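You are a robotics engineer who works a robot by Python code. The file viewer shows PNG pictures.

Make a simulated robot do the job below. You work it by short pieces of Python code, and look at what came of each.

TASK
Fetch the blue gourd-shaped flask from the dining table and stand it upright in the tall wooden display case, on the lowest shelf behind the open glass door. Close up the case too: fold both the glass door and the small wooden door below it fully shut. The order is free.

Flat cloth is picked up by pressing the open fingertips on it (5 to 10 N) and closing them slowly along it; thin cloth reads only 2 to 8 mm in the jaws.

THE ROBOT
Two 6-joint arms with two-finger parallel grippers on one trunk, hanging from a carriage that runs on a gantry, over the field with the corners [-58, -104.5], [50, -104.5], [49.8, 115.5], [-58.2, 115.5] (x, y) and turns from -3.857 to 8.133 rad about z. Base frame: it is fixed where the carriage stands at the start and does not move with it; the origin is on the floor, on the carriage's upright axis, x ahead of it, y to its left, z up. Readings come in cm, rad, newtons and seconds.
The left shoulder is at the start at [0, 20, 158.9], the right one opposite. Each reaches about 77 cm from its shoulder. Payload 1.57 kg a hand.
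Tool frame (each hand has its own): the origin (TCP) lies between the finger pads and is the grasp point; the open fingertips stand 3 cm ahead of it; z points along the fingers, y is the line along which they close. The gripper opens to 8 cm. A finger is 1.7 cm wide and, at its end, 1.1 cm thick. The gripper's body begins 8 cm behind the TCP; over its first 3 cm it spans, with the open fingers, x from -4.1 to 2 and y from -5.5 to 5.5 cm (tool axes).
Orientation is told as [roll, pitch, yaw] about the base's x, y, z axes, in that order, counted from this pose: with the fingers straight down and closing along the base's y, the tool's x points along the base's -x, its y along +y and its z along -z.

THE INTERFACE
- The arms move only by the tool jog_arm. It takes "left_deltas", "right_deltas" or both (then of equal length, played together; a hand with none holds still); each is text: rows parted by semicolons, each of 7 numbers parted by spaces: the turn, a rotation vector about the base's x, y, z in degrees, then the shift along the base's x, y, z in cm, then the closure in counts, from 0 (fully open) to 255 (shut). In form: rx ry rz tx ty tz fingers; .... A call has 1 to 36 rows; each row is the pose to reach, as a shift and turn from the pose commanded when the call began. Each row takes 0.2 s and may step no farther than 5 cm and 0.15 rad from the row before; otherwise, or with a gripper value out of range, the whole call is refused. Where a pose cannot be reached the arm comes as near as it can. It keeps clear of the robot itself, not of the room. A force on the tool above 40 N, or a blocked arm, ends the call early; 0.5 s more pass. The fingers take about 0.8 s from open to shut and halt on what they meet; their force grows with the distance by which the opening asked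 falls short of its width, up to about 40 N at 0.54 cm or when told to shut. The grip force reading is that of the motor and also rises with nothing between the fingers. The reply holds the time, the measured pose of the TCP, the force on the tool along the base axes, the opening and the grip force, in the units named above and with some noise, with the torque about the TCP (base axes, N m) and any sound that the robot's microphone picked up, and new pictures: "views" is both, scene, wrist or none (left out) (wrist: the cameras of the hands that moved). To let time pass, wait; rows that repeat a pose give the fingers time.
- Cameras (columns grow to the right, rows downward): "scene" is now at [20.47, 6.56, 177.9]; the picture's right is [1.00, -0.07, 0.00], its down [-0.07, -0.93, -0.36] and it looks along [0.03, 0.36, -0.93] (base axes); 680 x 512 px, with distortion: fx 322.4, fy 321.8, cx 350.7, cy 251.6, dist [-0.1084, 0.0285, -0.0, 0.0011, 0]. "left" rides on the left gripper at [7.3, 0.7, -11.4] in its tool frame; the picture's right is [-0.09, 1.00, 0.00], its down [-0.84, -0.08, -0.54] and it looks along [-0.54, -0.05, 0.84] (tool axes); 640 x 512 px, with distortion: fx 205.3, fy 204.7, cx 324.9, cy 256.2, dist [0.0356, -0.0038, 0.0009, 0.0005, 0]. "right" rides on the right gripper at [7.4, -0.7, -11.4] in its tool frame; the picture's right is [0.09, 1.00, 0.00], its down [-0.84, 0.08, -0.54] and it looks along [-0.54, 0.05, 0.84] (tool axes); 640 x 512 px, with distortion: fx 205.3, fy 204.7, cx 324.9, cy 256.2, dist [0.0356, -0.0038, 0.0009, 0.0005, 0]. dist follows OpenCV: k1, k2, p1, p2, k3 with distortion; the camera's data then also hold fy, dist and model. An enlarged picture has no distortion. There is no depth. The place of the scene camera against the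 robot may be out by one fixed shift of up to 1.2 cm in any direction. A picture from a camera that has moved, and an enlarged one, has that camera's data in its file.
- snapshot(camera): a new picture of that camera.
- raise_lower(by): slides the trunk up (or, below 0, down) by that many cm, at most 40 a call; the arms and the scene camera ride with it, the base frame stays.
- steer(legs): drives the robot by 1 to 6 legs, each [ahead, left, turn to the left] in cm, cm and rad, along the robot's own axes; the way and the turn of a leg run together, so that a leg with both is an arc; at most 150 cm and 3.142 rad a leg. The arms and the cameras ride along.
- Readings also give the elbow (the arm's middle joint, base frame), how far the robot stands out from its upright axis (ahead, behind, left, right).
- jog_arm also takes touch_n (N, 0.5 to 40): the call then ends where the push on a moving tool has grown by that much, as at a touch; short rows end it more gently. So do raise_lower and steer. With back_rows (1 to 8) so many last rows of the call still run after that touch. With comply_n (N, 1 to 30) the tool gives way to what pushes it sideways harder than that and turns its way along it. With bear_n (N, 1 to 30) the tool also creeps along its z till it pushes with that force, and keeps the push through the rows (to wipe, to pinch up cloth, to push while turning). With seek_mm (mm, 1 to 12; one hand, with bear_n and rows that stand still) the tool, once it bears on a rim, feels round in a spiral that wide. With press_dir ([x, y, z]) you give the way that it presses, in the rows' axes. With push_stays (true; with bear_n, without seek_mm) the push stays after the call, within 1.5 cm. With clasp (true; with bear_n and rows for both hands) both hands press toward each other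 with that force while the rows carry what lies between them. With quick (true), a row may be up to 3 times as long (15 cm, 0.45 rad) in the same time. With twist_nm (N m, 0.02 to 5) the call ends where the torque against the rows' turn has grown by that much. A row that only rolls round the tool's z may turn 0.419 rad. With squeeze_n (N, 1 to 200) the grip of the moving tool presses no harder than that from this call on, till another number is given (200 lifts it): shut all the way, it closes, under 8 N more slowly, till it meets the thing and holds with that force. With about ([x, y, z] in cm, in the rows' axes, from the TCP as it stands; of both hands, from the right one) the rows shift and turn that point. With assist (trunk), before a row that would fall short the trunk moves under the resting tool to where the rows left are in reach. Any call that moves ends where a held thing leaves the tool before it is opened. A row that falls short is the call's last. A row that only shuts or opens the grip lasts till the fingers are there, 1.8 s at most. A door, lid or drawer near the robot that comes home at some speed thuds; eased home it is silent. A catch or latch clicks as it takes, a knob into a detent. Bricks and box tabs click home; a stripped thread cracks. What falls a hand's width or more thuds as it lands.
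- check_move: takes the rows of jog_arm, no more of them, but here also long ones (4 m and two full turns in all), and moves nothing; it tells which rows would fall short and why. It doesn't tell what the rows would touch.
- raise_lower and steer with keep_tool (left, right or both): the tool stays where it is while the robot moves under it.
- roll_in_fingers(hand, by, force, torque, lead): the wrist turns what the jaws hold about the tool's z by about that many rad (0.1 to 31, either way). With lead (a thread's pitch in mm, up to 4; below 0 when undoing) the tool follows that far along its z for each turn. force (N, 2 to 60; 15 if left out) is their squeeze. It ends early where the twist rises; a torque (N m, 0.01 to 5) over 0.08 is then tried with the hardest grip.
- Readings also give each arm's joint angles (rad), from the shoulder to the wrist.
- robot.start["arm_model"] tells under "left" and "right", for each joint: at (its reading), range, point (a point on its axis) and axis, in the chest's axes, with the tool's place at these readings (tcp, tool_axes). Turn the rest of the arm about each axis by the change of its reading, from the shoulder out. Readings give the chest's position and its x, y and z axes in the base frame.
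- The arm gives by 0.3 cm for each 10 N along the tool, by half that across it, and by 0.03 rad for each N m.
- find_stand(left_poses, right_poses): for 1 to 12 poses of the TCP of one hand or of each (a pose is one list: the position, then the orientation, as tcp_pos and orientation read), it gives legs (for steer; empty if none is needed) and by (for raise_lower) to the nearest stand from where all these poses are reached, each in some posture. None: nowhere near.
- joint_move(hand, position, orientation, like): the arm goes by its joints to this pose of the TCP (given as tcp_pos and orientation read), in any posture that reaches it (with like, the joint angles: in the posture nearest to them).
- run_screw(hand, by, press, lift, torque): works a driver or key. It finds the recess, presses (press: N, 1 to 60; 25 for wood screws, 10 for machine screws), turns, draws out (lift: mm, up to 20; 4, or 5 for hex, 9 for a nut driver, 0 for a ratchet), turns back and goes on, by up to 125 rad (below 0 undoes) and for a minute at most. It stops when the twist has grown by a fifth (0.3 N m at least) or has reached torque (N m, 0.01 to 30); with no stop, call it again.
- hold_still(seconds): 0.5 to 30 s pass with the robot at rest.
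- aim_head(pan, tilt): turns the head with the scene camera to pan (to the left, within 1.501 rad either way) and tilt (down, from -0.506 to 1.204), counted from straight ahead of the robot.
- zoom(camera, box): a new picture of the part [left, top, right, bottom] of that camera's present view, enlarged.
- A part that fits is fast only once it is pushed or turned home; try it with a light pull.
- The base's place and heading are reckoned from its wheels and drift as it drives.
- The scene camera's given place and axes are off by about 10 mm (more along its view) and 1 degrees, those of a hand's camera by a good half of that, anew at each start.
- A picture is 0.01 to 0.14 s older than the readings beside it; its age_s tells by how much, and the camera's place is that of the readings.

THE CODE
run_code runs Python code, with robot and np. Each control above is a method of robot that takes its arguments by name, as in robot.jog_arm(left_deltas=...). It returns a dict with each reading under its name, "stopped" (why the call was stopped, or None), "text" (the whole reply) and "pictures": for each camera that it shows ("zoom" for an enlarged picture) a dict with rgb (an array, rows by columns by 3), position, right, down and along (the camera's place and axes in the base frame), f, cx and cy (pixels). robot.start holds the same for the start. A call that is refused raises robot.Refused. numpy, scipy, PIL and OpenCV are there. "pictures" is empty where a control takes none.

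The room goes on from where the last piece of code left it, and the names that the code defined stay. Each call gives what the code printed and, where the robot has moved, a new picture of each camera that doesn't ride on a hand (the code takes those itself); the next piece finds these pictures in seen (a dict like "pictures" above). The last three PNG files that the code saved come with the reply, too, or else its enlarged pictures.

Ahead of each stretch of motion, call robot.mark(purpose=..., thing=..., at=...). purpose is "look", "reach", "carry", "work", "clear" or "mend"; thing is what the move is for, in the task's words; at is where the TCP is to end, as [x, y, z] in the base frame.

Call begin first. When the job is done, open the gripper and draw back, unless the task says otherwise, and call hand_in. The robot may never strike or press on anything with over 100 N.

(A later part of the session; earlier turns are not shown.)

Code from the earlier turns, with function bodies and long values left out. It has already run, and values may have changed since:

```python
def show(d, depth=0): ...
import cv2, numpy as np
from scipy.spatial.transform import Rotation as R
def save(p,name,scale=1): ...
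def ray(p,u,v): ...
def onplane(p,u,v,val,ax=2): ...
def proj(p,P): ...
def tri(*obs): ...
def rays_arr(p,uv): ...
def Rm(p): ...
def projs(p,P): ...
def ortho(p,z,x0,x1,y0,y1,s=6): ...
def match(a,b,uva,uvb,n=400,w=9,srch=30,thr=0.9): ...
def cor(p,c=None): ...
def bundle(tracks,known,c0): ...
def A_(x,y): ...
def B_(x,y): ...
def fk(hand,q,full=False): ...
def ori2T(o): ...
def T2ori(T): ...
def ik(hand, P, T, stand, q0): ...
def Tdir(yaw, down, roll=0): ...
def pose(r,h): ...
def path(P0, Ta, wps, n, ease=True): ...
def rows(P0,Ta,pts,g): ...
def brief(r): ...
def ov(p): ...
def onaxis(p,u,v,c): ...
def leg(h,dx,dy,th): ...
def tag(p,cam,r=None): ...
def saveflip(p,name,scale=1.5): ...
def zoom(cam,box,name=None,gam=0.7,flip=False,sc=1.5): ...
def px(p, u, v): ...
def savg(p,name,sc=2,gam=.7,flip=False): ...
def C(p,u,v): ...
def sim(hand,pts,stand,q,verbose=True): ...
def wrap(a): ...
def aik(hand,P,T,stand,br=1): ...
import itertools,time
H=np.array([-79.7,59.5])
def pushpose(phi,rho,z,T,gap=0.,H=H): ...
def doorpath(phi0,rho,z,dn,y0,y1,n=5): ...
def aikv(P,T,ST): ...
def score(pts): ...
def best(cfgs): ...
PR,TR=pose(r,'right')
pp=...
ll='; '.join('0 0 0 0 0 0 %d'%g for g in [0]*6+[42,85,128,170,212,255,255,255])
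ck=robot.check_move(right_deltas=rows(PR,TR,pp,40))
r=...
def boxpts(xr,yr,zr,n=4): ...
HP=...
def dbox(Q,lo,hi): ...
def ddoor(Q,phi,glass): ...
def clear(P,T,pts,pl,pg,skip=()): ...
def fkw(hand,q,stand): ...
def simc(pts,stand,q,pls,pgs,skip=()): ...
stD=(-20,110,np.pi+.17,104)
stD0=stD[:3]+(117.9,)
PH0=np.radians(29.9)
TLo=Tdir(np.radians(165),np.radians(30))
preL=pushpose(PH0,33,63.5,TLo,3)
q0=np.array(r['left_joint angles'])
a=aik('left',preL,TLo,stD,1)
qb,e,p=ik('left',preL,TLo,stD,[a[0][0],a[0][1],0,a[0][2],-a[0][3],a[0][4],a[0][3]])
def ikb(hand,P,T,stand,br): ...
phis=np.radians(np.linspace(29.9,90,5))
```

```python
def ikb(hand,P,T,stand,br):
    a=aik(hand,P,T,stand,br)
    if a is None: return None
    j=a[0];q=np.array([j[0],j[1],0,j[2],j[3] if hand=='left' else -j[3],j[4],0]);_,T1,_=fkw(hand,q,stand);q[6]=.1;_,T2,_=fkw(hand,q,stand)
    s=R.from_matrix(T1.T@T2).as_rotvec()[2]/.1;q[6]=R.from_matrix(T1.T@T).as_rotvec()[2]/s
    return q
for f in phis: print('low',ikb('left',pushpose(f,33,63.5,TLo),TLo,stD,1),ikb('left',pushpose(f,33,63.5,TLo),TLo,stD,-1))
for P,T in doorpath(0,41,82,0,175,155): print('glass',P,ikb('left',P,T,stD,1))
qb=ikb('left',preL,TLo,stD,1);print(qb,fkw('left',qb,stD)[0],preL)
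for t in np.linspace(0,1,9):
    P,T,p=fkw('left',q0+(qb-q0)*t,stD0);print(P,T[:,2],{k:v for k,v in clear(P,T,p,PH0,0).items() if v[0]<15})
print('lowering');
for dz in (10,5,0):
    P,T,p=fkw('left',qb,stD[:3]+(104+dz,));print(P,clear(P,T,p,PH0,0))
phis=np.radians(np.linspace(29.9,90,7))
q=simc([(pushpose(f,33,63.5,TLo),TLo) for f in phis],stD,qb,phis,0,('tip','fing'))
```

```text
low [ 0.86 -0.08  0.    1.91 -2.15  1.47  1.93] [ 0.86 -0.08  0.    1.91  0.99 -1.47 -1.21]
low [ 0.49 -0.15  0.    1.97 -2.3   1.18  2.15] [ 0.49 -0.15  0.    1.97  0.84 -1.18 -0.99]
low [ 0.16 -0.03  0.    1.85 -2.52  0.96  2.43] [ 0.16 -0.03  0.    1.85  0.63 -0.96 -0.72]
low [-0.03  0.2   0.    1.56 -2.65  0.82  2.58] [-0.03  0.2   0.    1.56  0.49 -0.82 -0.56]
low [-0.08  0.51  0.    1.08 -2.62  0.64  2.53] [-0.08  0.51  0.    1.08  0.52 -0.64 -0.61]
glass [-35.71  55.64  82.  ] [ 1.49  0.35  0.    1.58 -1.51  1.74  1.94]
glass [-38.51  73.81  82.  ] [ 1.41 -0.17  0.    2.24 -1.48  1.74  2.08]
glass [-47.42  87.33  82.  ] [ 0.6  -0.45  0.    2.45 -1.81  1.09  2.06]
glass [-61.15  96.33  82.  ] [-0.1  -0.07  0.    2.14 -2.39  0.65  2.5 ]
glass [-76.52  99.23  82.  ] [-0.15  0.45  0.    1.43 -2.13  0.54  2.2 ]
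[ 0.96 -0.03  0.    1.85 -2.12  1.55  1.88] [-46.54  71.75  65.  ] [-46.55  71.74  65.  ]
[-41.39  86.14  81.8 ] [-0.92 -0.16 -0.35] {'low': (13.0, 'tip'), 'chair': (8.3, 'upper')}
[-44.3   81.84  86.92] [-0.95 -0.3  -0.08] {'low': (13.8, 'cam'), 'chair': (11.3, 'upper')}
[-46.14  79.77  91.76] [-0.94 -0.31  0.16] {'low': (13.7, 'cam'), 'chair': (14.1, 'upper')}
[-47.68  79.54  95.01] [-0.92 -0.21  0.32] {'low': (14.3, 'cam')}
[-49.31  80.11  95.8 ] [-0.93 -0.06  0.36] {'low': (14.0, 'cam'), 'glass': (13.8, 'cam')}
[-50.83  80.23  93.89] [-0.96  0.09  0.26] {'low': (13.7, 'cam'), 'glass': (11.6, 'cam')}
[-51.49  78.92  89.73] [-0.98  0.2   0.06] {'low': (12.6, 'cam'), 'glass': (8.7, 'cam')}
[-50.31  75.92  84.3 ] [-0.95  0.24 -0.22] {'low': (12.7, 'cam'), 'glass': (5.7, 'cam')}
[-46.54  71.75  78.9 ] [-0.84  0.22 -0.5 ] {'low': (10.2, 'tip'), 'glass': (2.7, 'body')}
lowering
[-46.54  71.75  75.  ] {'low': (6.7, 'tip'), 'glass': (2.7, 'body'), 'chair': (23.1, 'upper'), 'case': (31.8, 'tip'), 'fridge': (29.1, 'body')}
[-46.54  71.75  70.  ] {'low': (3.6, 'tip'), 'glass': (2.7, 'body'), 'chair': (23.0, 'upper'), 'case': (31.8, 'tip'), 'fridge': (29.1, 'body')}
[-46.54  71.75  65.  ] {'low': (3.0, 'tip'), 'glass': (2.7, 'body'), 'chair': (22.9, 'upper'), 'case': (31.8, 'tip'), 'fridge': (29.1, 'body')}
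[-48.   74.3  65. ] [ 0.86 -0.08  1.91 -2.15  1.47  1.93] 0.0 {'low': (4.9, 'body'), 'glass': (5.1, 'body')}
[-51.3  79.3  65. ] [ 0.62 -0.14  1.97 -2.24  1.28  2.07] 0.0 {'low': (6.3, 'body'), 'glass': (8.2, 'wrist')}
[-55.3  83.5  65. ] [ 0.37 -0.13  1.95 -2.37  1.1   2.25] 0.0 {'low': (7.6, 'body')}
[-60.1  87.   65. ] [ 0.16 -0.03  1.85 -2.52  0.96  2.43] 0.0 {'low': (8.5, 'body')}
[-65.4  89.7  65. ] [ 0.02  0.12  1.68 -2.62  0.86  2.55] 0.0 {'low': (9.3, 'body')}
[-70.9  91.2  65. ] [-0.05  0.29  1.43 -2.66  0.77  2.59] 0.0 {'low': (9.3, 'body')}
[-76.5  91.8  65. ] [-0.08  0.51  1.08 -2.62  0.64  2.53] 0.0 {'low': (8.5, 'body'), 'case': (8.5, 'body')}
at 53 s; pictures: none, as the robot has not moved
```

```python
def TD(y,d): return Tdir(np.radians(y),np.radians(d))
def lowpath(phis,gap=0,rho=35,z=63.7):
    out=[]
    for f in phis:
        T=TD(np.interp(np.degrees(f),[30,90],[174,168]),30);out.append((pushpose(f,rho,z,T,gap),T))
    return out
def glasspath(phis,gap=0,rho=41,z=82):
    out=[]
    for f in phis:
        T=TD(np.interp(np.degrees(f),[0,25,90],[178,172,160]),3);out.append((pushpose(f,rho,z,T,gap),T))
    return out
stD=(-20.5,110,np.pi+.17,104);stD0=stD[:3]+(117.9,)
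preL,TLo=lowpath([PH0],2.5)[0];qb=ikb('left',preL,TLo,stD,1)
for t in np.linspace(0,1,6):
    P,T,p=fkw('left',q0+(qb-q0)*t,stD0);print(P,{k:v for k,v in clear(P,T,p,PH0,0).items() if v[0]<15})
q=simc([(preL,TLo)],stD,qb,PH0,0)
q=simc(lowpath(phis),stD,q,phis,0,('tip','fing'))
Pe,Te=lowpath([np.pi/2])[0];preG,TGp=glasspath([0],2.5)[0]
def around(Pe,Te,preG,TGp,n=22):
    return path(Pe,Te,[([-64,89,70],TD(180,24)),([-42,73,79],TD(203,10)),([-28.5,62,82],TD(205,4)),([-28.5,55.5,82],TD(192,3)),(preG,TGp)],n)
print('around');q=simc(around(Pe,Te,preG,TGp),stD,q,np.pi/2,0)
print('glass');pg=np.radians(np.linspace(0,90,10));q=simc(glasspath(pg),stD,q,np.pi/2,pg,('tip','fing'))
```

```text
[-41.89  86.14  81.8 ] {'low': (13.1, 'tip'), 'chair': (8.6, 'upper')}
[-45.04  80.36  90.12] {'low': (14.0, 'cam'), 'chair': (13.0, 'upper')}
[-46.78  79.73  95.7 ] {}
[-48.84  80.67  95.01] {'low': (14.8, 'cam'), 'glass': (13.8, 'cam')}
[-49.44  78.88  88.25] {'low': (12.4, 'cam'), 'glass': (10.6, 'cam')}
[-44.95  73.53  79.1 ] {'low': (10.2, 'tip'), 'glass': (6.5, 'body')}
[-45.   73.5  65.2] [ 0.98 -0.21  2.04 -2.16  1.44  1.96] 0.0 {'low': (2.5, 'tip'), 'glass': (6.5, 'body')}
[-46.2  75.7  65.2] [ 0.87 -0.25  2.07 -2.2   1.35  2.01] 0.0 {'low': (4.1, 'body'), 'glass': (8.6, 'body')}
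[-49.6  80.8  65.2] [ 0.56 -0.31  2.12 -2.33  1.12  2.19] 0.0 {'low': (5.4, 'body')}
[-53.9  85.3  65.2] [ 0.25 -0.26  2.08 -2.54  0.94  2.46] 0.0 {'low': (6.8, 'body')}
[-58.9  89.   65.2] [ 0.02 -0.13  1.96 -2.74  0.86  2.69] 0.0 {'low': (8.1, 'body')}
[-64.6  91.7  65.2] [-0.1   0.05  1.77 -2.85  0.81  2.81] 0.0 {'low': (9.0, 'body')}
[-70.6  93.4  65.2] [-0.15  0.25  1.51 -2.86  0.73  2.82] 0.06 {'low': (9.6, 'body')}
[-76.5  94.   65.2] [-0.16  0.47  1.16 -2.81  0.61  2.75] 0.0 {'low': (8.9, 'body'), 'case': (8.8, 'body')}
around
[-74.8  93.4  65.9] [-0.16  0.39  1.3  -2.86  0.66  2.82] 0.04 {'low': (1.8, 'tip'), 'case': (3.6, 'tip')}
[-72.7  92.7  66.6] [-0.14  0.3   1.45 -2.86  0.7   2.84] 0.66 {'low': (3.8, 'tip'), 'case': (5.6, 'tip')}
[-70.3  91.8  67.6] [-0.11  0.21  1.59 -2.86  0.73  2.85] 1.25 {'low': (6.3, 'tip'), 'case': (8.1, 'tip')}
[-67.6  90.7  68.6] [-0.08  0.12  1.74 -2.86  0.75  2.87] 1.77 {'low': (9.0, 'tip'), 'case': (10.7, 'tip')}
[-64.8  89.4  69.7] [-0.04  0.02  1.89 -2.86  0.77  2.88] 2.15 {}
[-61.8  87.8  70.9] [ 0.01 -0.08  2.02 -2.86  0.78  2.88] 2.32 {}
[-58.7  85.9  72.2] [ 0.07 -0.18  2.15 -2.86  0.77  2.88] 2.2 {}
[-55.5  83.7  73.7] [ 0.14 -0.28  2.27 -2.86  0.76  2.88] 1.74 {}
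[-52.3  81.2  75.1] [ 0.21 -0.37  2.38 -2.86  0.74  2.87] 0.92 {}
[-49.   78.6  76.5] [ 0.32 -0.46  2.46 -2.82  0.72  2.83] 0.0 {}
[-45.6  75.9  77.8] [ 0.58 -0.52  2.51 -2.53  0.75  2.57] 0.0 {}
[-42.2  73.2  78.9] [ 0.9  -0.55  2.54 -2.23  0.88  2.31] 0.0 {'glass': (9.7, 'tip')}
[-38.3  70.6  79.9] [ 1.33 -0.5   2.53 -1.94  1.22  2.13] 0.0 {'glass': (7.1, 'tip')}
[-34.   68.1  80.9] [ 1.66 -0.39  2.49 -1.76  1.5   2.12] 0.0 {'glass': (4.5, 'tip')}
[-30.5  65.6  81.6] [ 1.83 -0.26  2.4  -1.66  1.62  2.14] 0.0 {'glass': (3.8, 'tip')}
[-28.6  62.9  82. ] [ 1.86 -0.16  2.31 -1.62  1.63  2.15] 0.0 {'glass': (4.4, 'tip')}
[-28.5  59.6  82. ] [ 1.8  -0.01  2.15 -1.61  1.63  2.13] 0.0 {'glass': (4.4, 'tip')}
[-28.5  56.2  82. ] [ 1.75  0.16  1.93 -1.58  1.67  2.08] 0.0 {'glass': (5.3, 'tip')}
[-28.7  55.5  82. ] [ 1.73  0.23  1.81 -1.55  1.73  2.05] 0.0 {'glass': (5.4, 'tip')}
[-30.6  55.5  82. ] [ 1.67  0.27  1.76 -1.54  1.75  2.03] 0.0 {'glass': (4.0, 'tip')}
[-33.2  55.6  82.1] [ 1.59  0.3   1.72 -1.55  1.74  2.02] 0.0 {'glass': (2.8, 'tip')}
[-35.7  55.8  82.2] [ 1.51  0.32  1.69 -1.56  1.72  2.01] 0.0 {'glass': (2.5, 'tip')}
glass
[-35.7  58.3  82.2] [ 1.52  0.25  1.8  -1.55  1.73  2.05] 0.0 {'glass': (8.2, 'body')}
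[-36.1  65.3  82.2] [ 1.53  0.06  2.06 -1.51  1.77  2.12] 0.0 {'glass': (8.5, 'body')}
[-37.9  72.2  82.2] [ 1.48 -0.14  2.27 -1.51  1.76  2.14] 0.0 {'glass': (8.9, 'body')}
[-40.8  78.8  82.2] [ 1.3  -0.34  2.44 -1.59  1.65  2.1 ] 0.0 {'glass': (9.3, 'body')}
[-44.9  84.7  82.2] [ 0.87 -0.48  2.53 -1.78  1.3   2.08] 0.0 {'glass': (9.7, 'body')}
[-50.   89.9  82.2] [ 0.28 -0.45  2.51 -2.16  0.84  2.31] 0.0 {'glass': (10.1, 'body')}
[-56.   94.1  82.2] [-0.06 -0.26  2.38 -2.56  0.69  2.65] 0.0 {'glass': (10.4, 'body')}
[-62.7  97.1  82.2] [-0.19 -0.03  2.17 -2.71  0.66  2.78] 0.0 {'glass': (10.7, 'body')}
[-69.5  98.9  82.2] [-0.22  0.19  1.89 -2.67  0.61  2.73] 0.0 {'glass': (10.2, 'body')}
[-76.5  99.5  82.2] [-0.21  0.41  1.54 -2.5   0.53  2.55] 0.0 {'glass': (8.9, 'body'), 'case': (10.7, 'body')}
at 53 s; pictures: none, as the robot has not moved
```

```python
def lowpath(phis,gap=0,rho=35,z=63.7):
    out=[]
    for f in phis:
        T=TD(np.interp(np.degrees(f),[30,90],[174,158]),28);out.append((pushpose(f,rho,z,T,gap),T))
    return out
def glasspath(phis,gap=0,rho=41,z=82):
    out=[]
    for f in phis:
        T=TD(np.interp(np.degrees(f),[0,25,90],[179,172,158]),3);out.append((pushpose(f,rho,z,T,gap),T))
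    return out
def around(Pe,Te,preG,TGp,n=22):
    return path(Pe,Te,[([-63,87,70],TD(168,18)),([-43,73,78],TD(196,7)),([-28.5,62.5,82],TD(204,3)),([-28.5,55.5,82],TD(194,3)),(preG,TGp)],n)
stD=(-19.5,111,np.pi+.24,104);stD0=stD[:3]+(117.9,)
preL,TLo=lowpath([PH0],2.5)[0];qb=ikb('left',preL,TLo,stD,1)
for t in np.linspace(0,1,6):
    P,T,p=fkw('left',q0+(qb-q0)*t,stD0);print(P,{k:v for k,v in clear(P,T,p,PH0,0).items() if v[0]<15})
q=simc([(preL,TLo)],stD,qb,PH0,0)
q=simc(lowpath(phis),stD,q,phis,0,('tip','fing'))
Pe,Te=lowpath([np.pi/2])[0];preG,TGp=glasspath([0],2.5)[0]
print('around');q=simc(around(Pe,Te,preG,TGp),stD,q,np.pi/2,0)
print('glass');q=simc(glasspath(pg),stD,q,np.pi/2,pg,('tip','fing'))
ch=r['chest position'];h=np.arctan2(r['chest axes'][0][1],r['chest axes'][0][0]);lg=leg(h,stD[0]-ch[0],stD[1]-ch[1],wrap(stD[2]-h));print(lg)
x=np.array([ch[0],ch[1],h])
for i in range(10):
    x=x+np.r_[R.from_euler('z',x[2]+lg[2]/20).as_matrix()[:2,:2]@np.array(lg[:2]),lg[2]]/10
    P,T,p=fkw('left',q0,(*x,117.9));print(x,{k:v for k,v in clear(P,T,p,PH0,0).items() if v[0]<12})
```

```text
[-39.17  85.71  81.8 ] {'low': (13.0, 'tip'), 'chair': (9.7, 'upper')}
[-42.44  80.13  89.37] {'low': (14.8, 'cam'), 'chair': (13.4, 'upper')}
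[-44.79  79.43  94.56] {}
[-47.37  80.29  94.02] {'low': (14.3, 'cam'), 'glass': (14.0, 'cam')}
[-48.5   78.71  87.77] {'low': (11.9, 'cam'), 'glass': (11.0, 'cam')}
[-44.9   73.53  79.01] {'low': (10.2, 'tip'), 'glass': (6.5, 'body')}
[-44.9  73.5  65.1] [ 0.85 -0.14  1.94 -2.14  1.36  1.96] 0.0 {'low': (2.5, 'tip'), 'glass': (6.5, 'body')}
[-46.2  75.7  65.1] [ 0.76 -0.18  1.98 -2.18  1.28  2.01] 0.0 {'low': (4.1, 'body'), 'glass': (8.6, 'body')}
[-49.6  80.8  65.1] [ 0.5  -0.21  2.01 -2.27  1.12  2.14] 0.0 {'low': (5.6, 'body')}
[-53.9  85.2  65.1] [ 0.24 -0.16  1.96 -2.41  0.97  2.31] 0.0 {'low': (7.2, 'body')}
[-59.   88.8  65.1] [ 0.06 -0.03  1.83 -2.52  0.89  2.44] 0.0 {'low': (8.6, 'body')}
[-64.7  91.5  65.1] [-0.05  0.15  1.61 -2.55  0.82  2.48] 0.0 {'low': (9.6, 'body')}
[-70.5  93.   65.1] [-0.1   0.36  1.31 -2.5   0.74  2.4 ] 0.0 {'low': (9.1, 'body')}
[-76.5  93.5  65.1] [-0.11  0.63  0.82 -2.29  0.61  2.14] 0.0 {'low': (8.0, 'body'), 'case': (8.0, 'body')}
around
[-74.8  92.8  65.7] [-0.1   0.53  1.02 -2.36  0.66  2.23] 0.0 {'low': (1.7, 'tip'), 'case': (3.5, 'tip')}
[-72.8  91.9  66.4] [-0.08  0.43  1.2  -2.41  0.7   2.3 ] 0.0 {'low': (3.7, 'tip'), 'case': (5.5, 'tip')}
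[-70.5  90.9  67.2] [-0.05  0.33  1.37 -2.43  0.73  2.35] 0.0 {'low': (6.0, 'tip'), 'case': (7.8, 'tip')}
[-67.9  89.6  68.2] [-0.01  0.23  1.53 -2.43  0.75  2.38] 0.0 {'low': (8.6, 'tip'), 'case': (10.3, 'tip')}
[-65.1  88.2  69.2] [ 0.04  0.13  1.68 -2.42  0.77  2.39] 0.0 {'low': (11.5, 'tip')}
[-62.1  86.5  70.3] [ 0.09  0.03  1.82 -2.4   0.78  2.39] 0.0 {}
[-59.   84.6  71.6] [ 0.15 -0.07  1.96 -2.41  0.78  2.42] 0.0 {}
[-55.8  82.4  72.9] [ 0.24 -0.16  2.08 -2.4   0.78  2.41] 0.0 {}
[-52.6  80.1  74.3] [ 0.35 -0.24  2.18 -2.35  0.79  2.38] 0.0 {}
[-49.2  77.6  75.7] [ 0.49 -0.32  2.27 -2.27  0.81  2.32] 0.0 {}
[-45.9  75.1  77. ] [ 0.66 -0.37  2.33 -2.16  0.87  2.25] 0.0 {'glass': (10.7, 'body')}
[-42.4  72.6  78.2] [ 0.88 -0.4   2.37 -2.04  0.96  2.16] 0.0 {'glass': (9.1, 'body')}
[-38.2  70.3  79.4] [ 1.18 -0.38  2.4  -1.88  1.2   2.1 ] 0.0 {'glass': (7.0, 'tip')}
[-33.8  68.1  80.6] [ 1.46 -0.32  2.39 -1.76  1.42  2.1 ] 0.0 {'glass': (4.8, 'tip')}
[-30.3  65.8  81.5] [ 1.62 -0.23  2.35 -1.68  1.53  2.12] 0.0 {'glass': (4.1, 'tip')}
[-28.6  63.3  82. ] [ 1.67 -0.15  2.28 -1.66  1.54  2.14] 0.0 {'glass': (4.6, 'tip')}
[-28.5  59.6  82. ] [ 1.62  0.    2.12 -1.65  1.55  2.12] 0.0 {'glass': (4.4, 'tip')}
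[-28.5  55.9  82. ] [ 1.59  0.17  1.9  -1.62  1.58  2.07] 0.0 {'glass': (5.5, 'tip')}
[-28.9  55.5  82. ] [ 1.57  0.24  1.81 -1.59  1.64  2.04] 0.0 {'glass': (5.3, 'tip')}
[-30.9  55.5  82.1] [ 1.51  0.28  1.75 -1.59  1.66  2.03] 0.0 {'glass': (3.8, 'tip')}
[-33.3  55.7  82.1] [ 1.44  0.32  1.7  -1.59  1.66  2.01] 0.0 {'glass': (2.9, 'tip')}
[-35.7  55.8  82.2] [ 1.37  0.35  1.65 -1.59  1.65  2.  ] 0.0 {'glass': (2.5, 'tip')}
glass
[-35.7  58.3  82.2] [ 1.38  0.27  1.77 -1.59  1.65  2.04] 0.0 {'glass': (8.2, 'body')}
[-36.1  65.4  82.2] [ 1.37  0.08  2.03 -1.56  1.69  2.11] 0.0 {'glass': (8.5, 'body')}
[-37.9  72.2  82.2] [ 1.29 -0.1   2.24 -1.57  1.67  2.14] 0.0 {'glass': (8.9, 'body')}
[-40.8  78.8  82.2] [ 1.1  -0.27  2.39 -1.65  1.54  2.12] 0.0 {'glass': (9.3, 'body')}
[-44.9  84.7  82.2] [ 0.71 -0.38  2.47 -1.84  1.23  2.14] 0.0 {'glass': (9.7, 'body')}
[-50.   89.9  82.2] [ 0.24 -0.34  2.44 -2.15  0.89  2.34] 0.0 {'glass': (10.1, 'body')}
[-56.   94.   82.2] [-0.06 -0.17  2.3  -2.45  0.75  2.57] 0.0 {'glass': (10.4, 'body')}
[-62.7  97.1  82.2] [-0.19  0.05  2.07 -2.56  0.69  2.65] 0.0 {'glass': (10.8, 'body')}
[-69.5  98.8  82.2] [-0.23  0.27  1.78 -2.5   0.63  2.58] 0.0 {'glass': (10.0, 'body')}
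[-76.5  99.4  82.2] [-0.22  0.5   1.39 -2.29  0.54  2.34] 0.0 {'glass': (8.7, 'body'), 'case': (10.5, 'body')}
[-16.97459798445847, -17.070197594324377, 0.24179999805600394]
[-32.61  93.8    3.16] {'low': (9.4, 'cam'), 'glass': (7.2, 'upper')}
[-30.97  95.57   3.19] {'low': (9.3, 'cam'), 'glass': (8.8, 'body')}
[-29.38  97.37   3.21] {'low': (9.2, 'cam'), 'glass': (10.2, 'body')}
[-27.83  99.21   3.24] {'low': (9.5, 'cam'), 'glass': (11.6, 'body'), 'chair': (11.8, 'upper')}
[-26.32 101.09   3.26] {'low': (10.4, 'cam'), 'chair': (9.9, 'upper')}
[-24.86 103.01   3.28] {'low': (11.7, 'cam'), 'chair': (8.4, 'upper')}
[-23.45 104.96   3.31] {'chair': (7.7, 'upper')}
[-22.08 106.94   3.33] {'chair': (7.6, 'upper')}
[-20.77 108.95   3.36] {'chair': (8.3, 'upper')}
[-19.5  111.     3.38] {'chair': (9.7, 'upper')}
at 53 s; pictures: none, as the robot has not moved
```

```python
robot.mark(purpose='reach',thing='small wooden door',at=list(map(float,preL)))
r=robot.steer(legs=[lg]);brief(r)
S13=tag(r['pictures']['scene'],'scene',r);savg(S13,'a.png')
L13=tag(robot.snapshot(camera='left')['pictures']['left'],'left');R13=tag(robot.snapshot(camera='right')['pictures']['right'],'right')
savg(L13,'b.png',flip=True);savg(R13,'c.png',flip=True)
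```

```text
stopped None
time_s 54.9
left_tcp_pos [-39.38, 85.43, 81.57]
left_orientation [-0.004, -1.215, -2.896]
left_wrist_force [0.1, -0.5, 0.3]
left_opening 0.03
left_elbow [3.82, 95.66, 94.06]
right_tcp_pos [-52.13, 122.04, 87.0]
right_orientation [0.006, -1.362, -2.907]
right_wrist_force [-0.2, -0.5, 0.6]
right_moment [-0.01, 0.02, 0.01]
right_opening 6.76
right_finger_force 0.0
right_elbow [-8.86, 136.6, 92.21]
robot x, y, heading [-19.49, 110.7, -2.899]
chest position [-19.54, 110.72, 117.73]
stands out [31.8, 25.2, 26.3, 27.7]
at 55 s; pictures: scene, a.png, b.png, c.png
```

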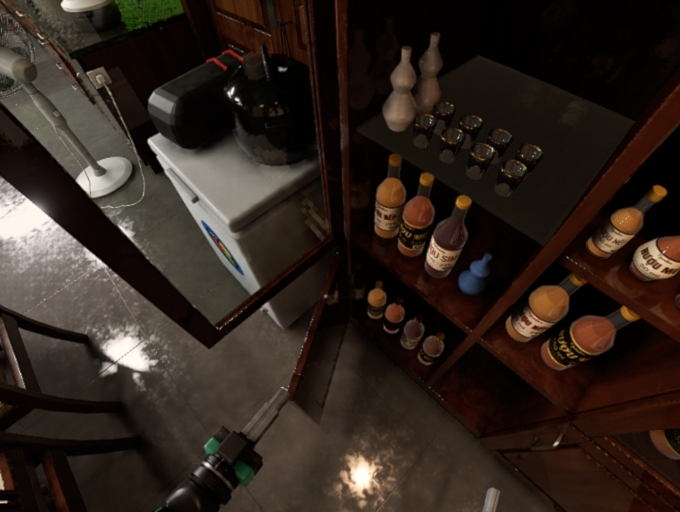

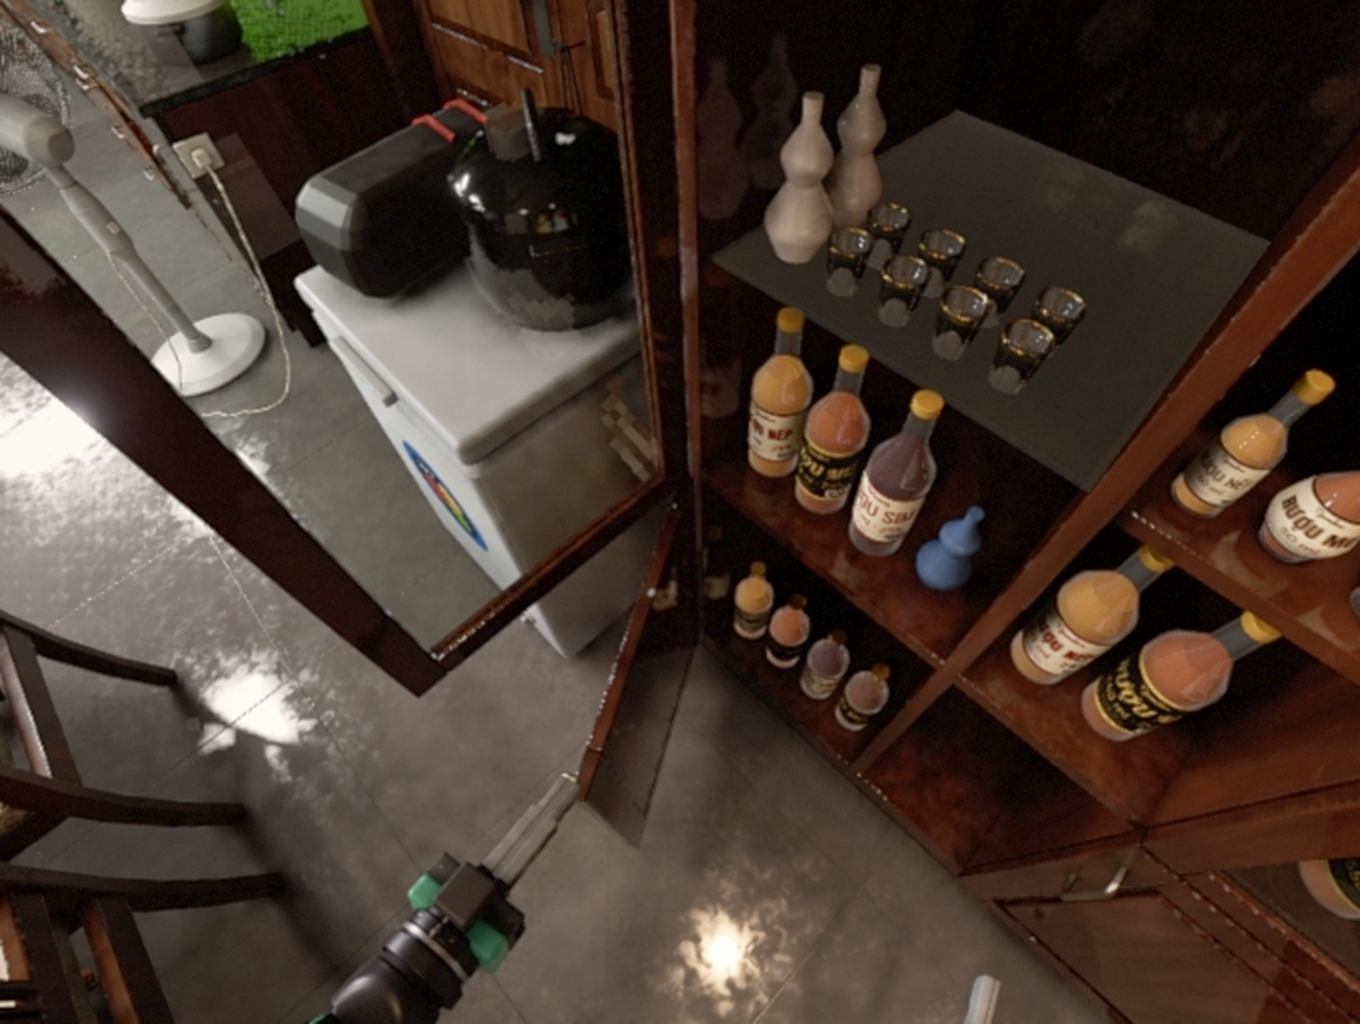

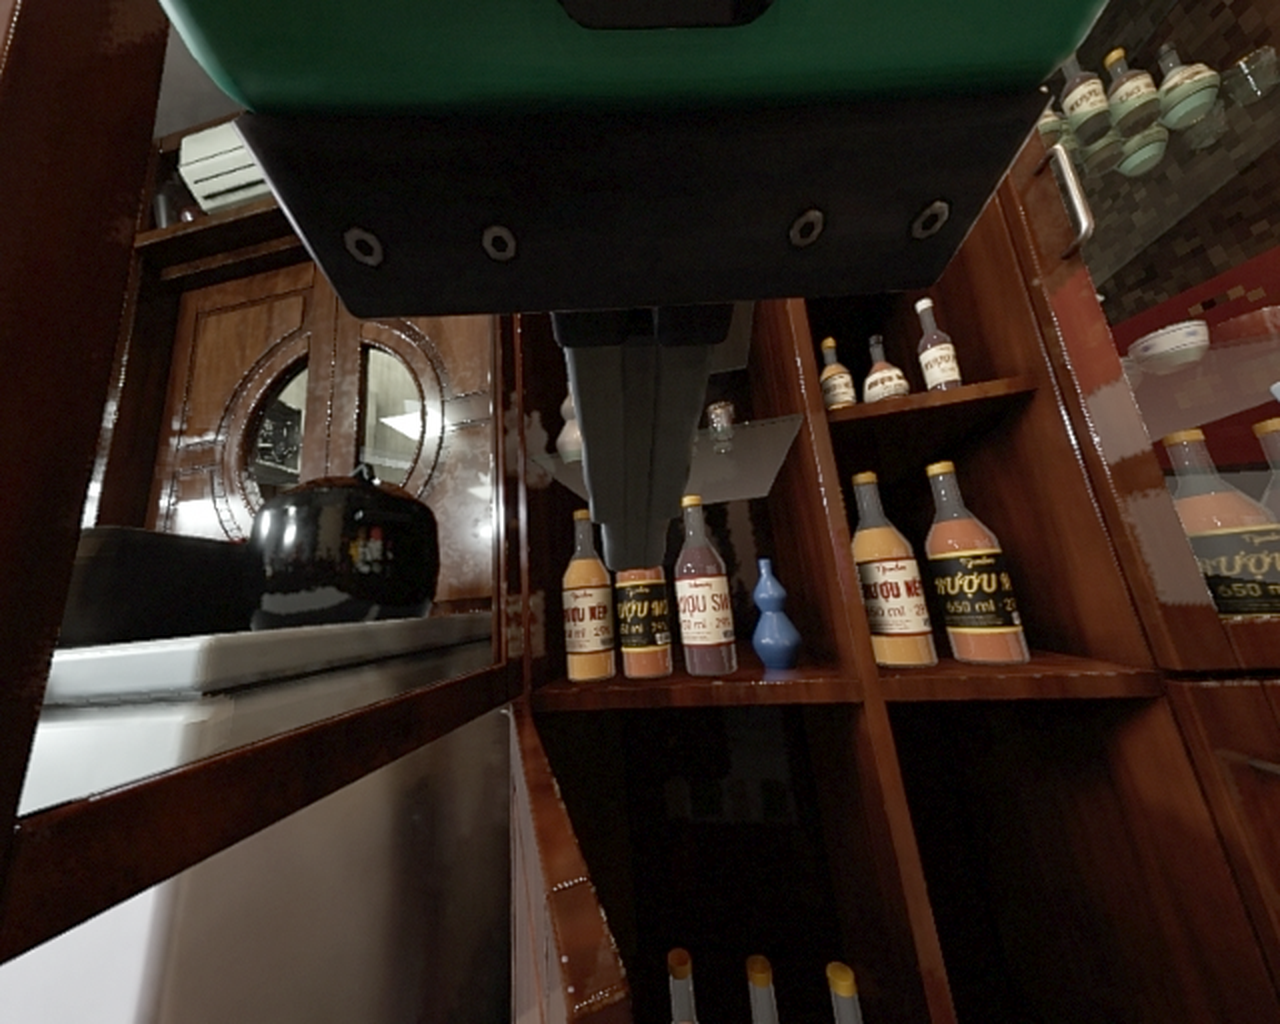

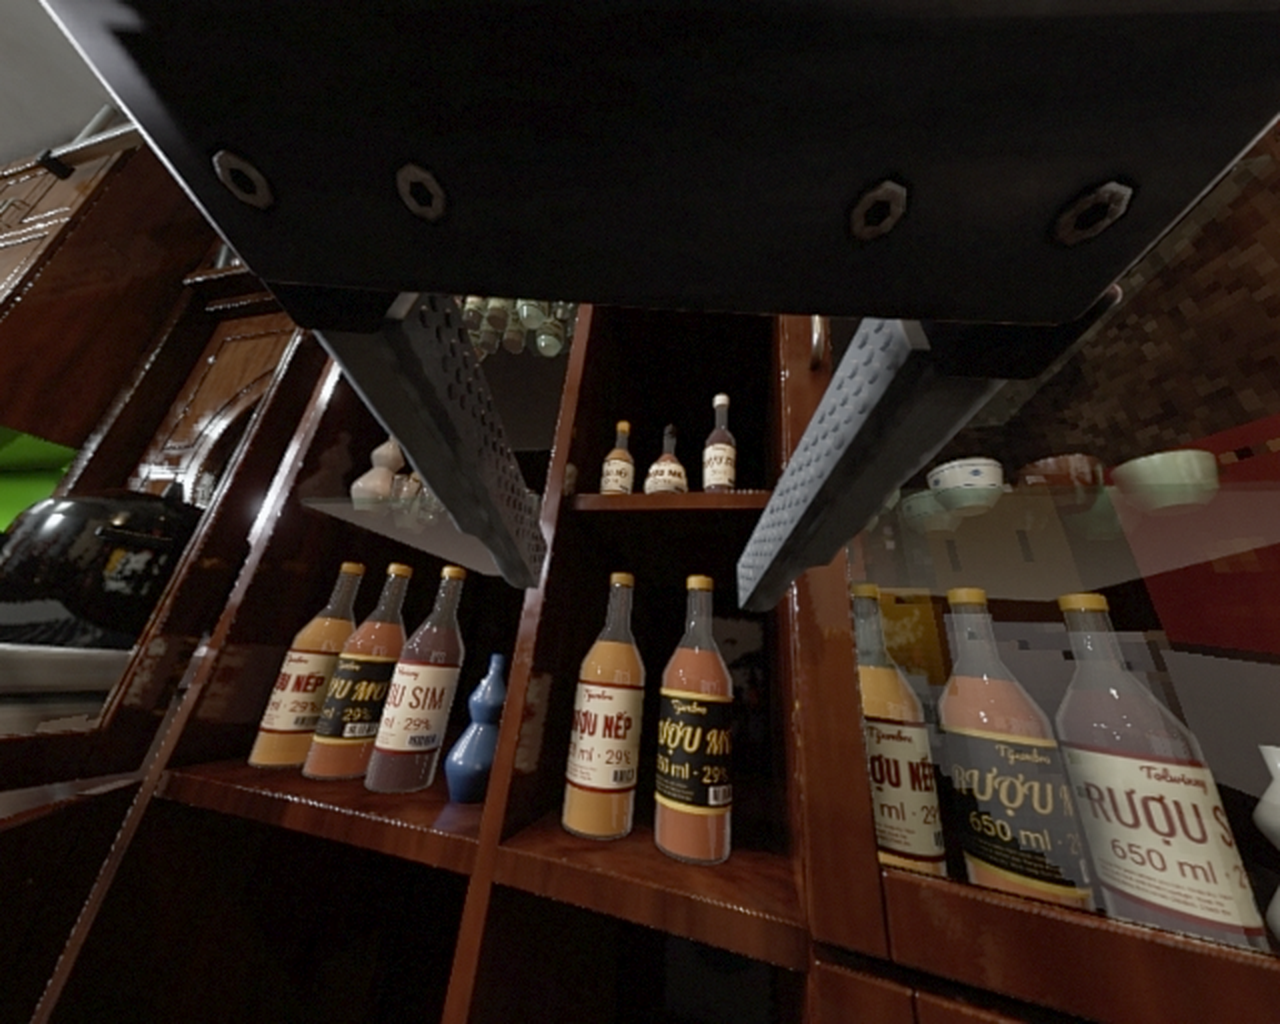

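```python
F13={'cap1':[(791,316),(582,511),(353,564)],'cap3':[(928,401),(692,497),(453,568)],'woodR':[(945,662),(861,679),(479,840)],'divR':[(960,676),(880,679),(500,847)],'flask':[(976,512),(765,560),(497,656)],
'joint in':[(602,752),(587,878),None],'joint out':[(588,745),(550,891),None],'free in':[(590,799),(625,995),None],'free out':[(577,792),(570,1012),None],'glass joint':[(440,659),(17,830),None]}
for k,v in F13.items():
    print(k,tri(*[C(p,*uv) for p,uv in zip((S13,L13,R13),v) if uv]))
print('glass corner',onplane(*C(S13,419,697),67.4),'chair legs',onplane(*C(S13,178,678),0),onplane(*C(S13,245,815),0),onplane(*C(S13,285,884),0))
```

```text
cap1 (array([-90.07,  66.71,  93.67]), [0.15, 0.33, 0.2])
cap3 (array([-90.11,  84.64,  93.57]), [0.32, 0.48, 0.21])
woodR (array([-82.14, 101.42,  67.46]), [0.42, 0.38, 0.13])
divR (array([-82.1 , 103.57,  67.34]), [0.27, 0.21, 0.16])
flask (array([-90.87,  94.  ,  82.64]), [0.34, 0.4, 0.09])
joint in (array([-47.08,  80.21,  67.17]), [0.32, 0.32])
joint out (array([-46.52,  78.59,  66.98]), [0.44, 0.44])
free in (array([-42.87,  82.9 ,  66.55]), [0.3, 0.3])
free out (array([-42.33,  81.27,  66.39]), [0.25, 0.25])
glass joint (array([-40.08,  60.67,  72.37]), [0.19, 0.19])
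glass corner [-35.51  60.18  67.4 ] chair legs [ 14.   -21.47   0.  ] [14.45 19.43  0.  ] [13.97 37.54  0.  ]
at 55 s; pictures: none, as the robot has not moved
```

```python
H[:]=[-79.9,59.3];PH0=np.radians(30.)
def stand(r): 
    c=r['chest position'];a=r['chest axes'][0];return (c[0],c[1],np.arctan2(a[1],a[0]),c[2])
st=stand(r);print(st);DZ=14.5
preL,TLo=lowpath([PH0],2.5)[0];tgt=preL+[0,0,DZ];qb=ikb('left',tgt,TLo,st,1);q0=np.array(r['left_joint angles']);print(qb)
ok=True
for t in np.linspace(0,1,9):
    P,T,p=fkw('left',q0+(qb-q0)*t,st);c=clear(P,T,p,PH0,np.radians(-.5));ok&=min(v[0] for v in c.values())>4
print(ok,tgt)
if ok:
    robot.mark(purpose='reach',thing='small wooden door',at=list(map(float,preL)))
    r=robot.joint_move(hand='left',position=list(map(float,tgt)),orientation=list(map(float,T2ori(TLo))),like=list(map(float,qb)))
    print(r['stopped'],r['left_tcp_pos'],r['left_joint angles'])
    if r['stopped'] is None and np.linalg.norm(np.array(r['left_tcp_pos'])-tgt)<1:
        r=robot.raise_lower(by=-DZ)
    brief(r)
    L14=tag(robot.snapshot(camera='left')['pictures']['left'],'left');savg(L14,'b.png',flip=True,sc=1.5)
```

```text
(-19.54, 110.72, np.float64(-2.897462907283427), 117.73)
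[ 0.84 -0.14  0.    1.97 -2.15  1.37  1.99]
True [-45.14  73.38  79.61]
None [-45.16, 73.5, 79.67] [0.841, -0.143, 0.0, 1.97, -2.15, 1.372, 1.984]
stopped None
time_s 60.4
left_tcp_pos [-45.14, 73.45, 65.15]
left_orientation [-0.004, -1.084, 3.038]
left_wrist_force [-0.4, -1.1, 0.2]
left_opening 0.03
left_elbow [-14.18, 92.25, 72.97]
right_tcp_pos [-52.18, 122.08, 72.48]
right_orientation [0.008, -1.362, -2.909]
right_wrist_force [0.1, 0.9, -0.7]
right_moment [0.02, 0.02, 0.02]
right_opening 6.76
right_finger_force 0.1
right_elbow [-9.0, 136.68, 77.97]
robot x, y, heading [-19.46, 110.74, -2.899]
chest position [-19.73, 110.79, 103.28]
stands out [36.9, 23.0, 42.4, 27.6]
at 60 s; pictures: scene, b.png
```

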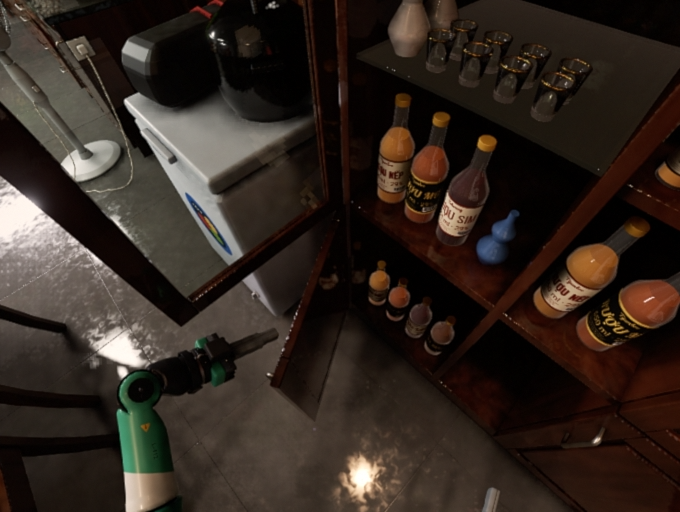

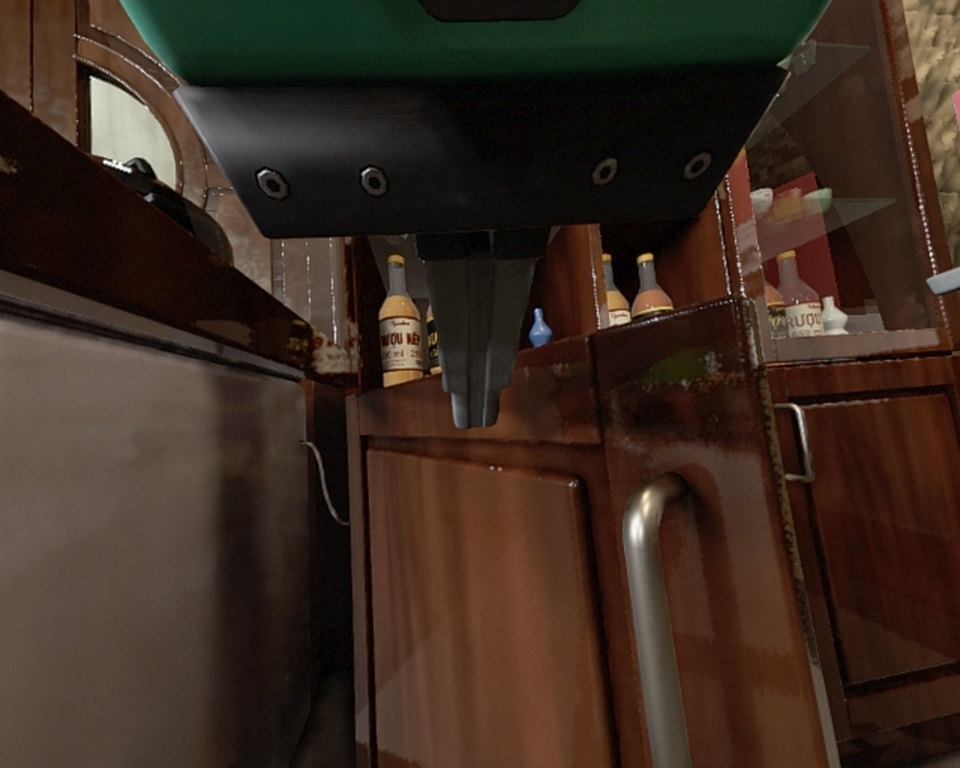

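```python
PL,TL=pose(r,'left')
n=22;t=np.arange(1,n+1)/n;t=0.4*t+0.6*(0.5-0.5*np.cos(np.pi*t))
pp=lowpath([PH0],1.6,z=64.0)+lowpath([PH0],0.6,z=64.2)+lowpath(np.radians(30+55*t),0,z=64.2)
ck=robot.check_move(left_deltas=rows(PL,TL,pp+lowpath(np.radians([88,91,93]),0,z=64.2),255));print(ck['text'])
if 'every row' in ck['text']:
    robot.mark(purpose='work',thing='small wooden door',at=list(map(float,lowpath([np.pi/2],0,z=64.2)[0][0])))
    r=robot.jog_arm(left_deltas=rows(PL,TL,pp,255),views='wrist');print(r['text'])
    savg(r['pictures']['left'],'b.png',flip=True,sc=1.5)
```

```text
every row is in reach
time_s: 65.5
left_tcp_pos: [-73.74, 93.2, 65.71]
left_orientation: [0.004, -1.08, 2.785]
left_wrist_force: [0.5, 0.2, -0.1]
left_moment: [-0.02, -0.03, 0.03]
left_opening: 0.03
left_finger_force: 30.3
left_joint angles: [-0.119, 0.478, 0.0, 1.166, -2.484, 0.73, 2.377]
left_elbow: [-31.69, 89.12, 77.8]
right_tcp_pos: [-52.18, 122.09, 72.45]
right_orientation: [0.008, -1.362, -2.909]
right_wrist_force: [-0.4, 0.8, 0.0]
right_moment: [0.0, 0.01, -0.02]
right_opening: 6.76
right_finger_force: 0.1
right_joint angles: [-0.157, -0.698, 0.0, 2.372, -0.475, -0.347, 0.485]
right_elbow: [-9.0, 136.68, 77.97]
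left joints allow a turn about the tool's z of: [5.236, -0.524]
trunk travel left (down, up): [-3.1, 60.5]
robot x, y, heading: [-19.47, 110.74, -2.899]
stands out: [59.8, 23.0, 27.0, 27.6]
chest position: [-19.75, 110.79, 103.28]
chest axes: [[-0.9703, -0.2419, 0.0002], [0.2419, -0.9703, -0.0001], [0.0002, 0.0, 1.0]]
head pan, tilt: [0.552, 0.998]
heard: click
at 66 s; pictures: scene, b.png
```

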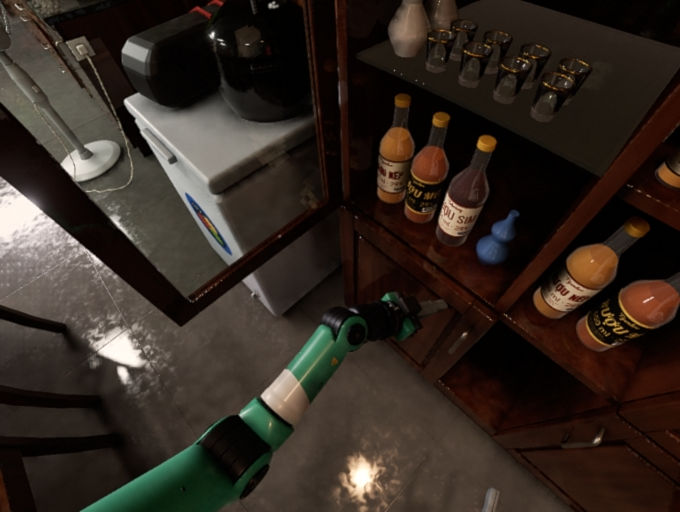

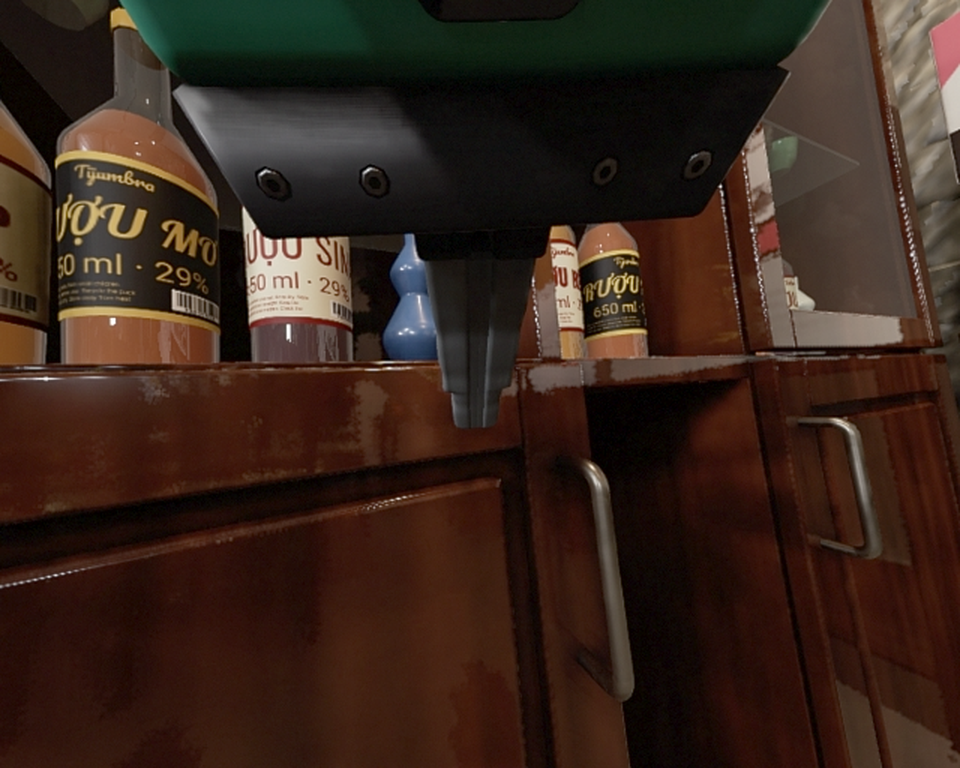

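```python
ZS15=zoom('scene',[400,245,540,375],'a.png',gam=.55)
ZS15b=zoom('scene',[315,170,435,280],'b.png',gam=.55)
ZR15=zoom('right',[370,60,600,260],'c.png',gam=.55,flip=True)
```

```text
at 66 s; pictures: a.png, b.png, c.png
```

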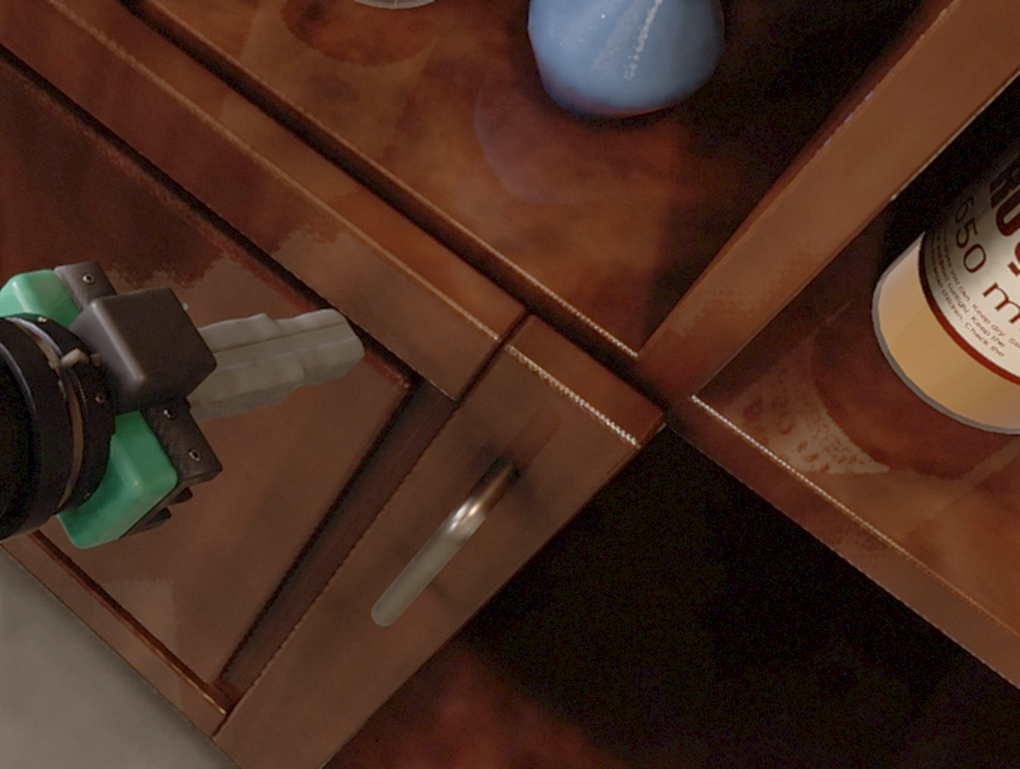

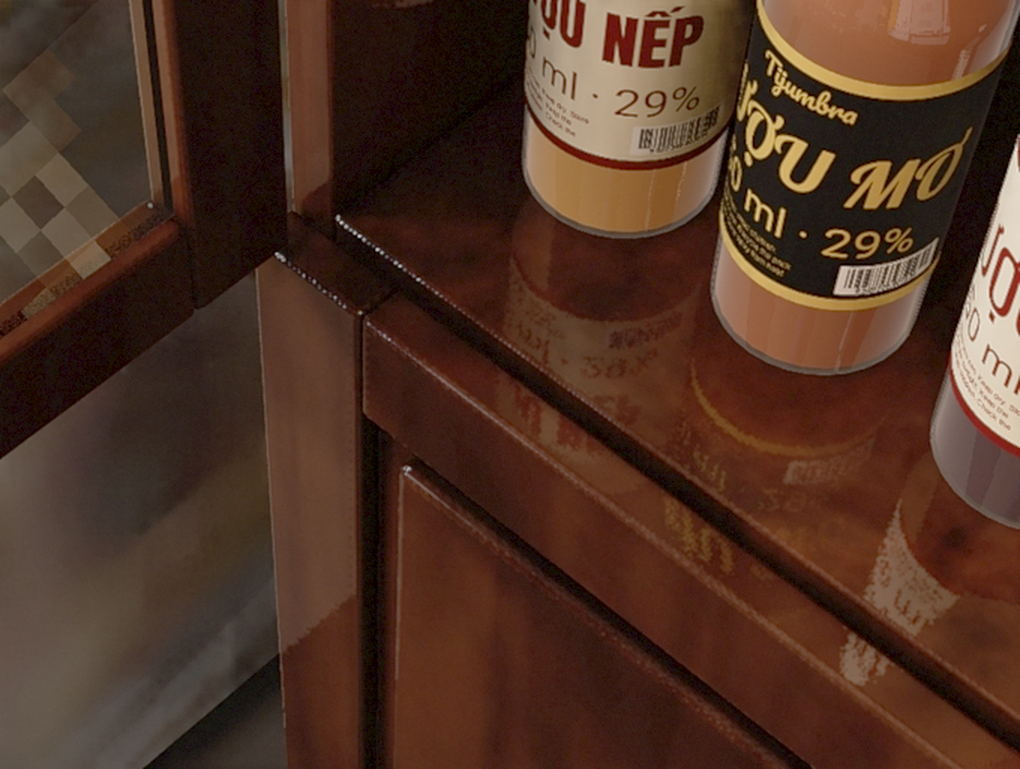

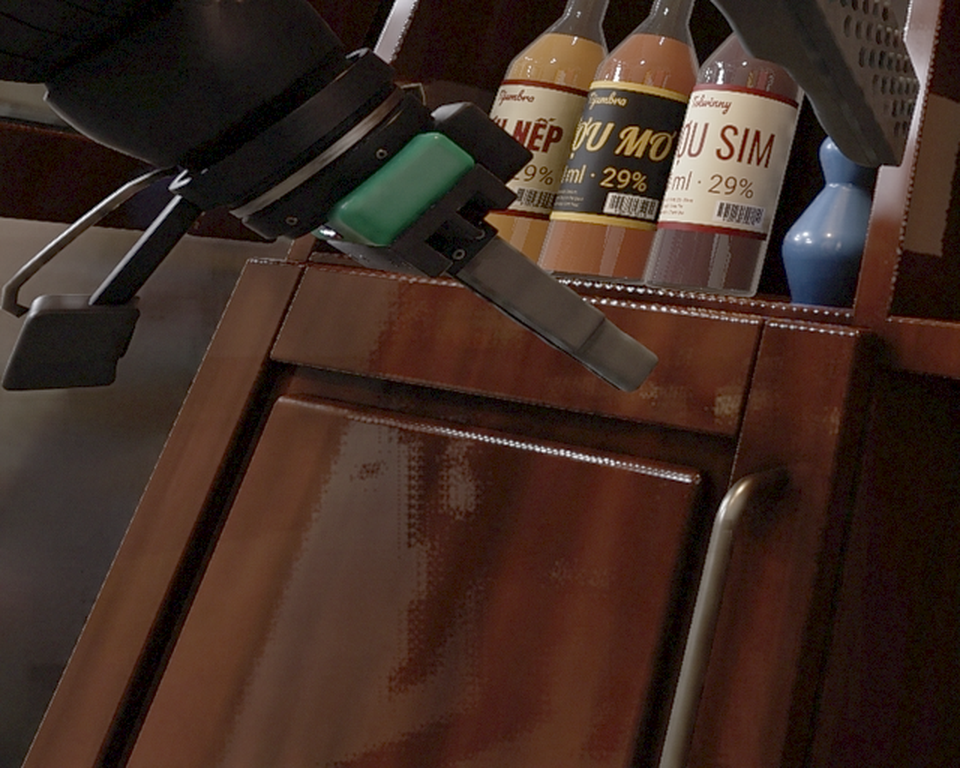

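```python
z=67.1
for nm,p,uv in [('door outer free',ZS15,(638,444)),('door outer joint',ZS15,(500,341)),('door inner free',ZS15,(661,411)),('door inner joint',ZS15,(528,307)),('shelf edge R',ZS15,(637,357)),('shelf edge R2',ZS15,(500,254)),('niche',ZS15,(693,398)),
 ('door outer hinge',ZS15b,(279,256)),('door outer joint',ZS15b,(361,315)),('door inner joint',ZS15b,(397,287)),('shelf edge L',ZS15b,(338,218)),('shelf edge L2',ZS15b,(415,276))]:
    print(nm,onplane(*C(p,*uv),z+(.2 if 'door' not in nm else 0)))
```

```text
door outer free [-79.49 102.8   67.1 ]
door outer joint [-79.44  97.39  67.1 ]
door inner free [-81.08 102.73  67.1 ]
door inner joint [-81.25  97.36  67.1 ]
shelf edge R [-82.14 101.09  67.3 ]
shelf edge R2 [-82.21  95.51  67.3 ]
niche [-82.14 103.25  67.3 ]
door outer hinge [-79.48  60.24  67.1 ]
door outer joint [-79.58  64.2   67.1 ]
door inner joint [-81.36  64.2   67.1 ]
shelf edge L [-82.07  60.58  67.3 ]
shelf edge L2 [-82.03  64.42  67.3 ]
at 66 s; pictures: none, as the robot has not moved
```

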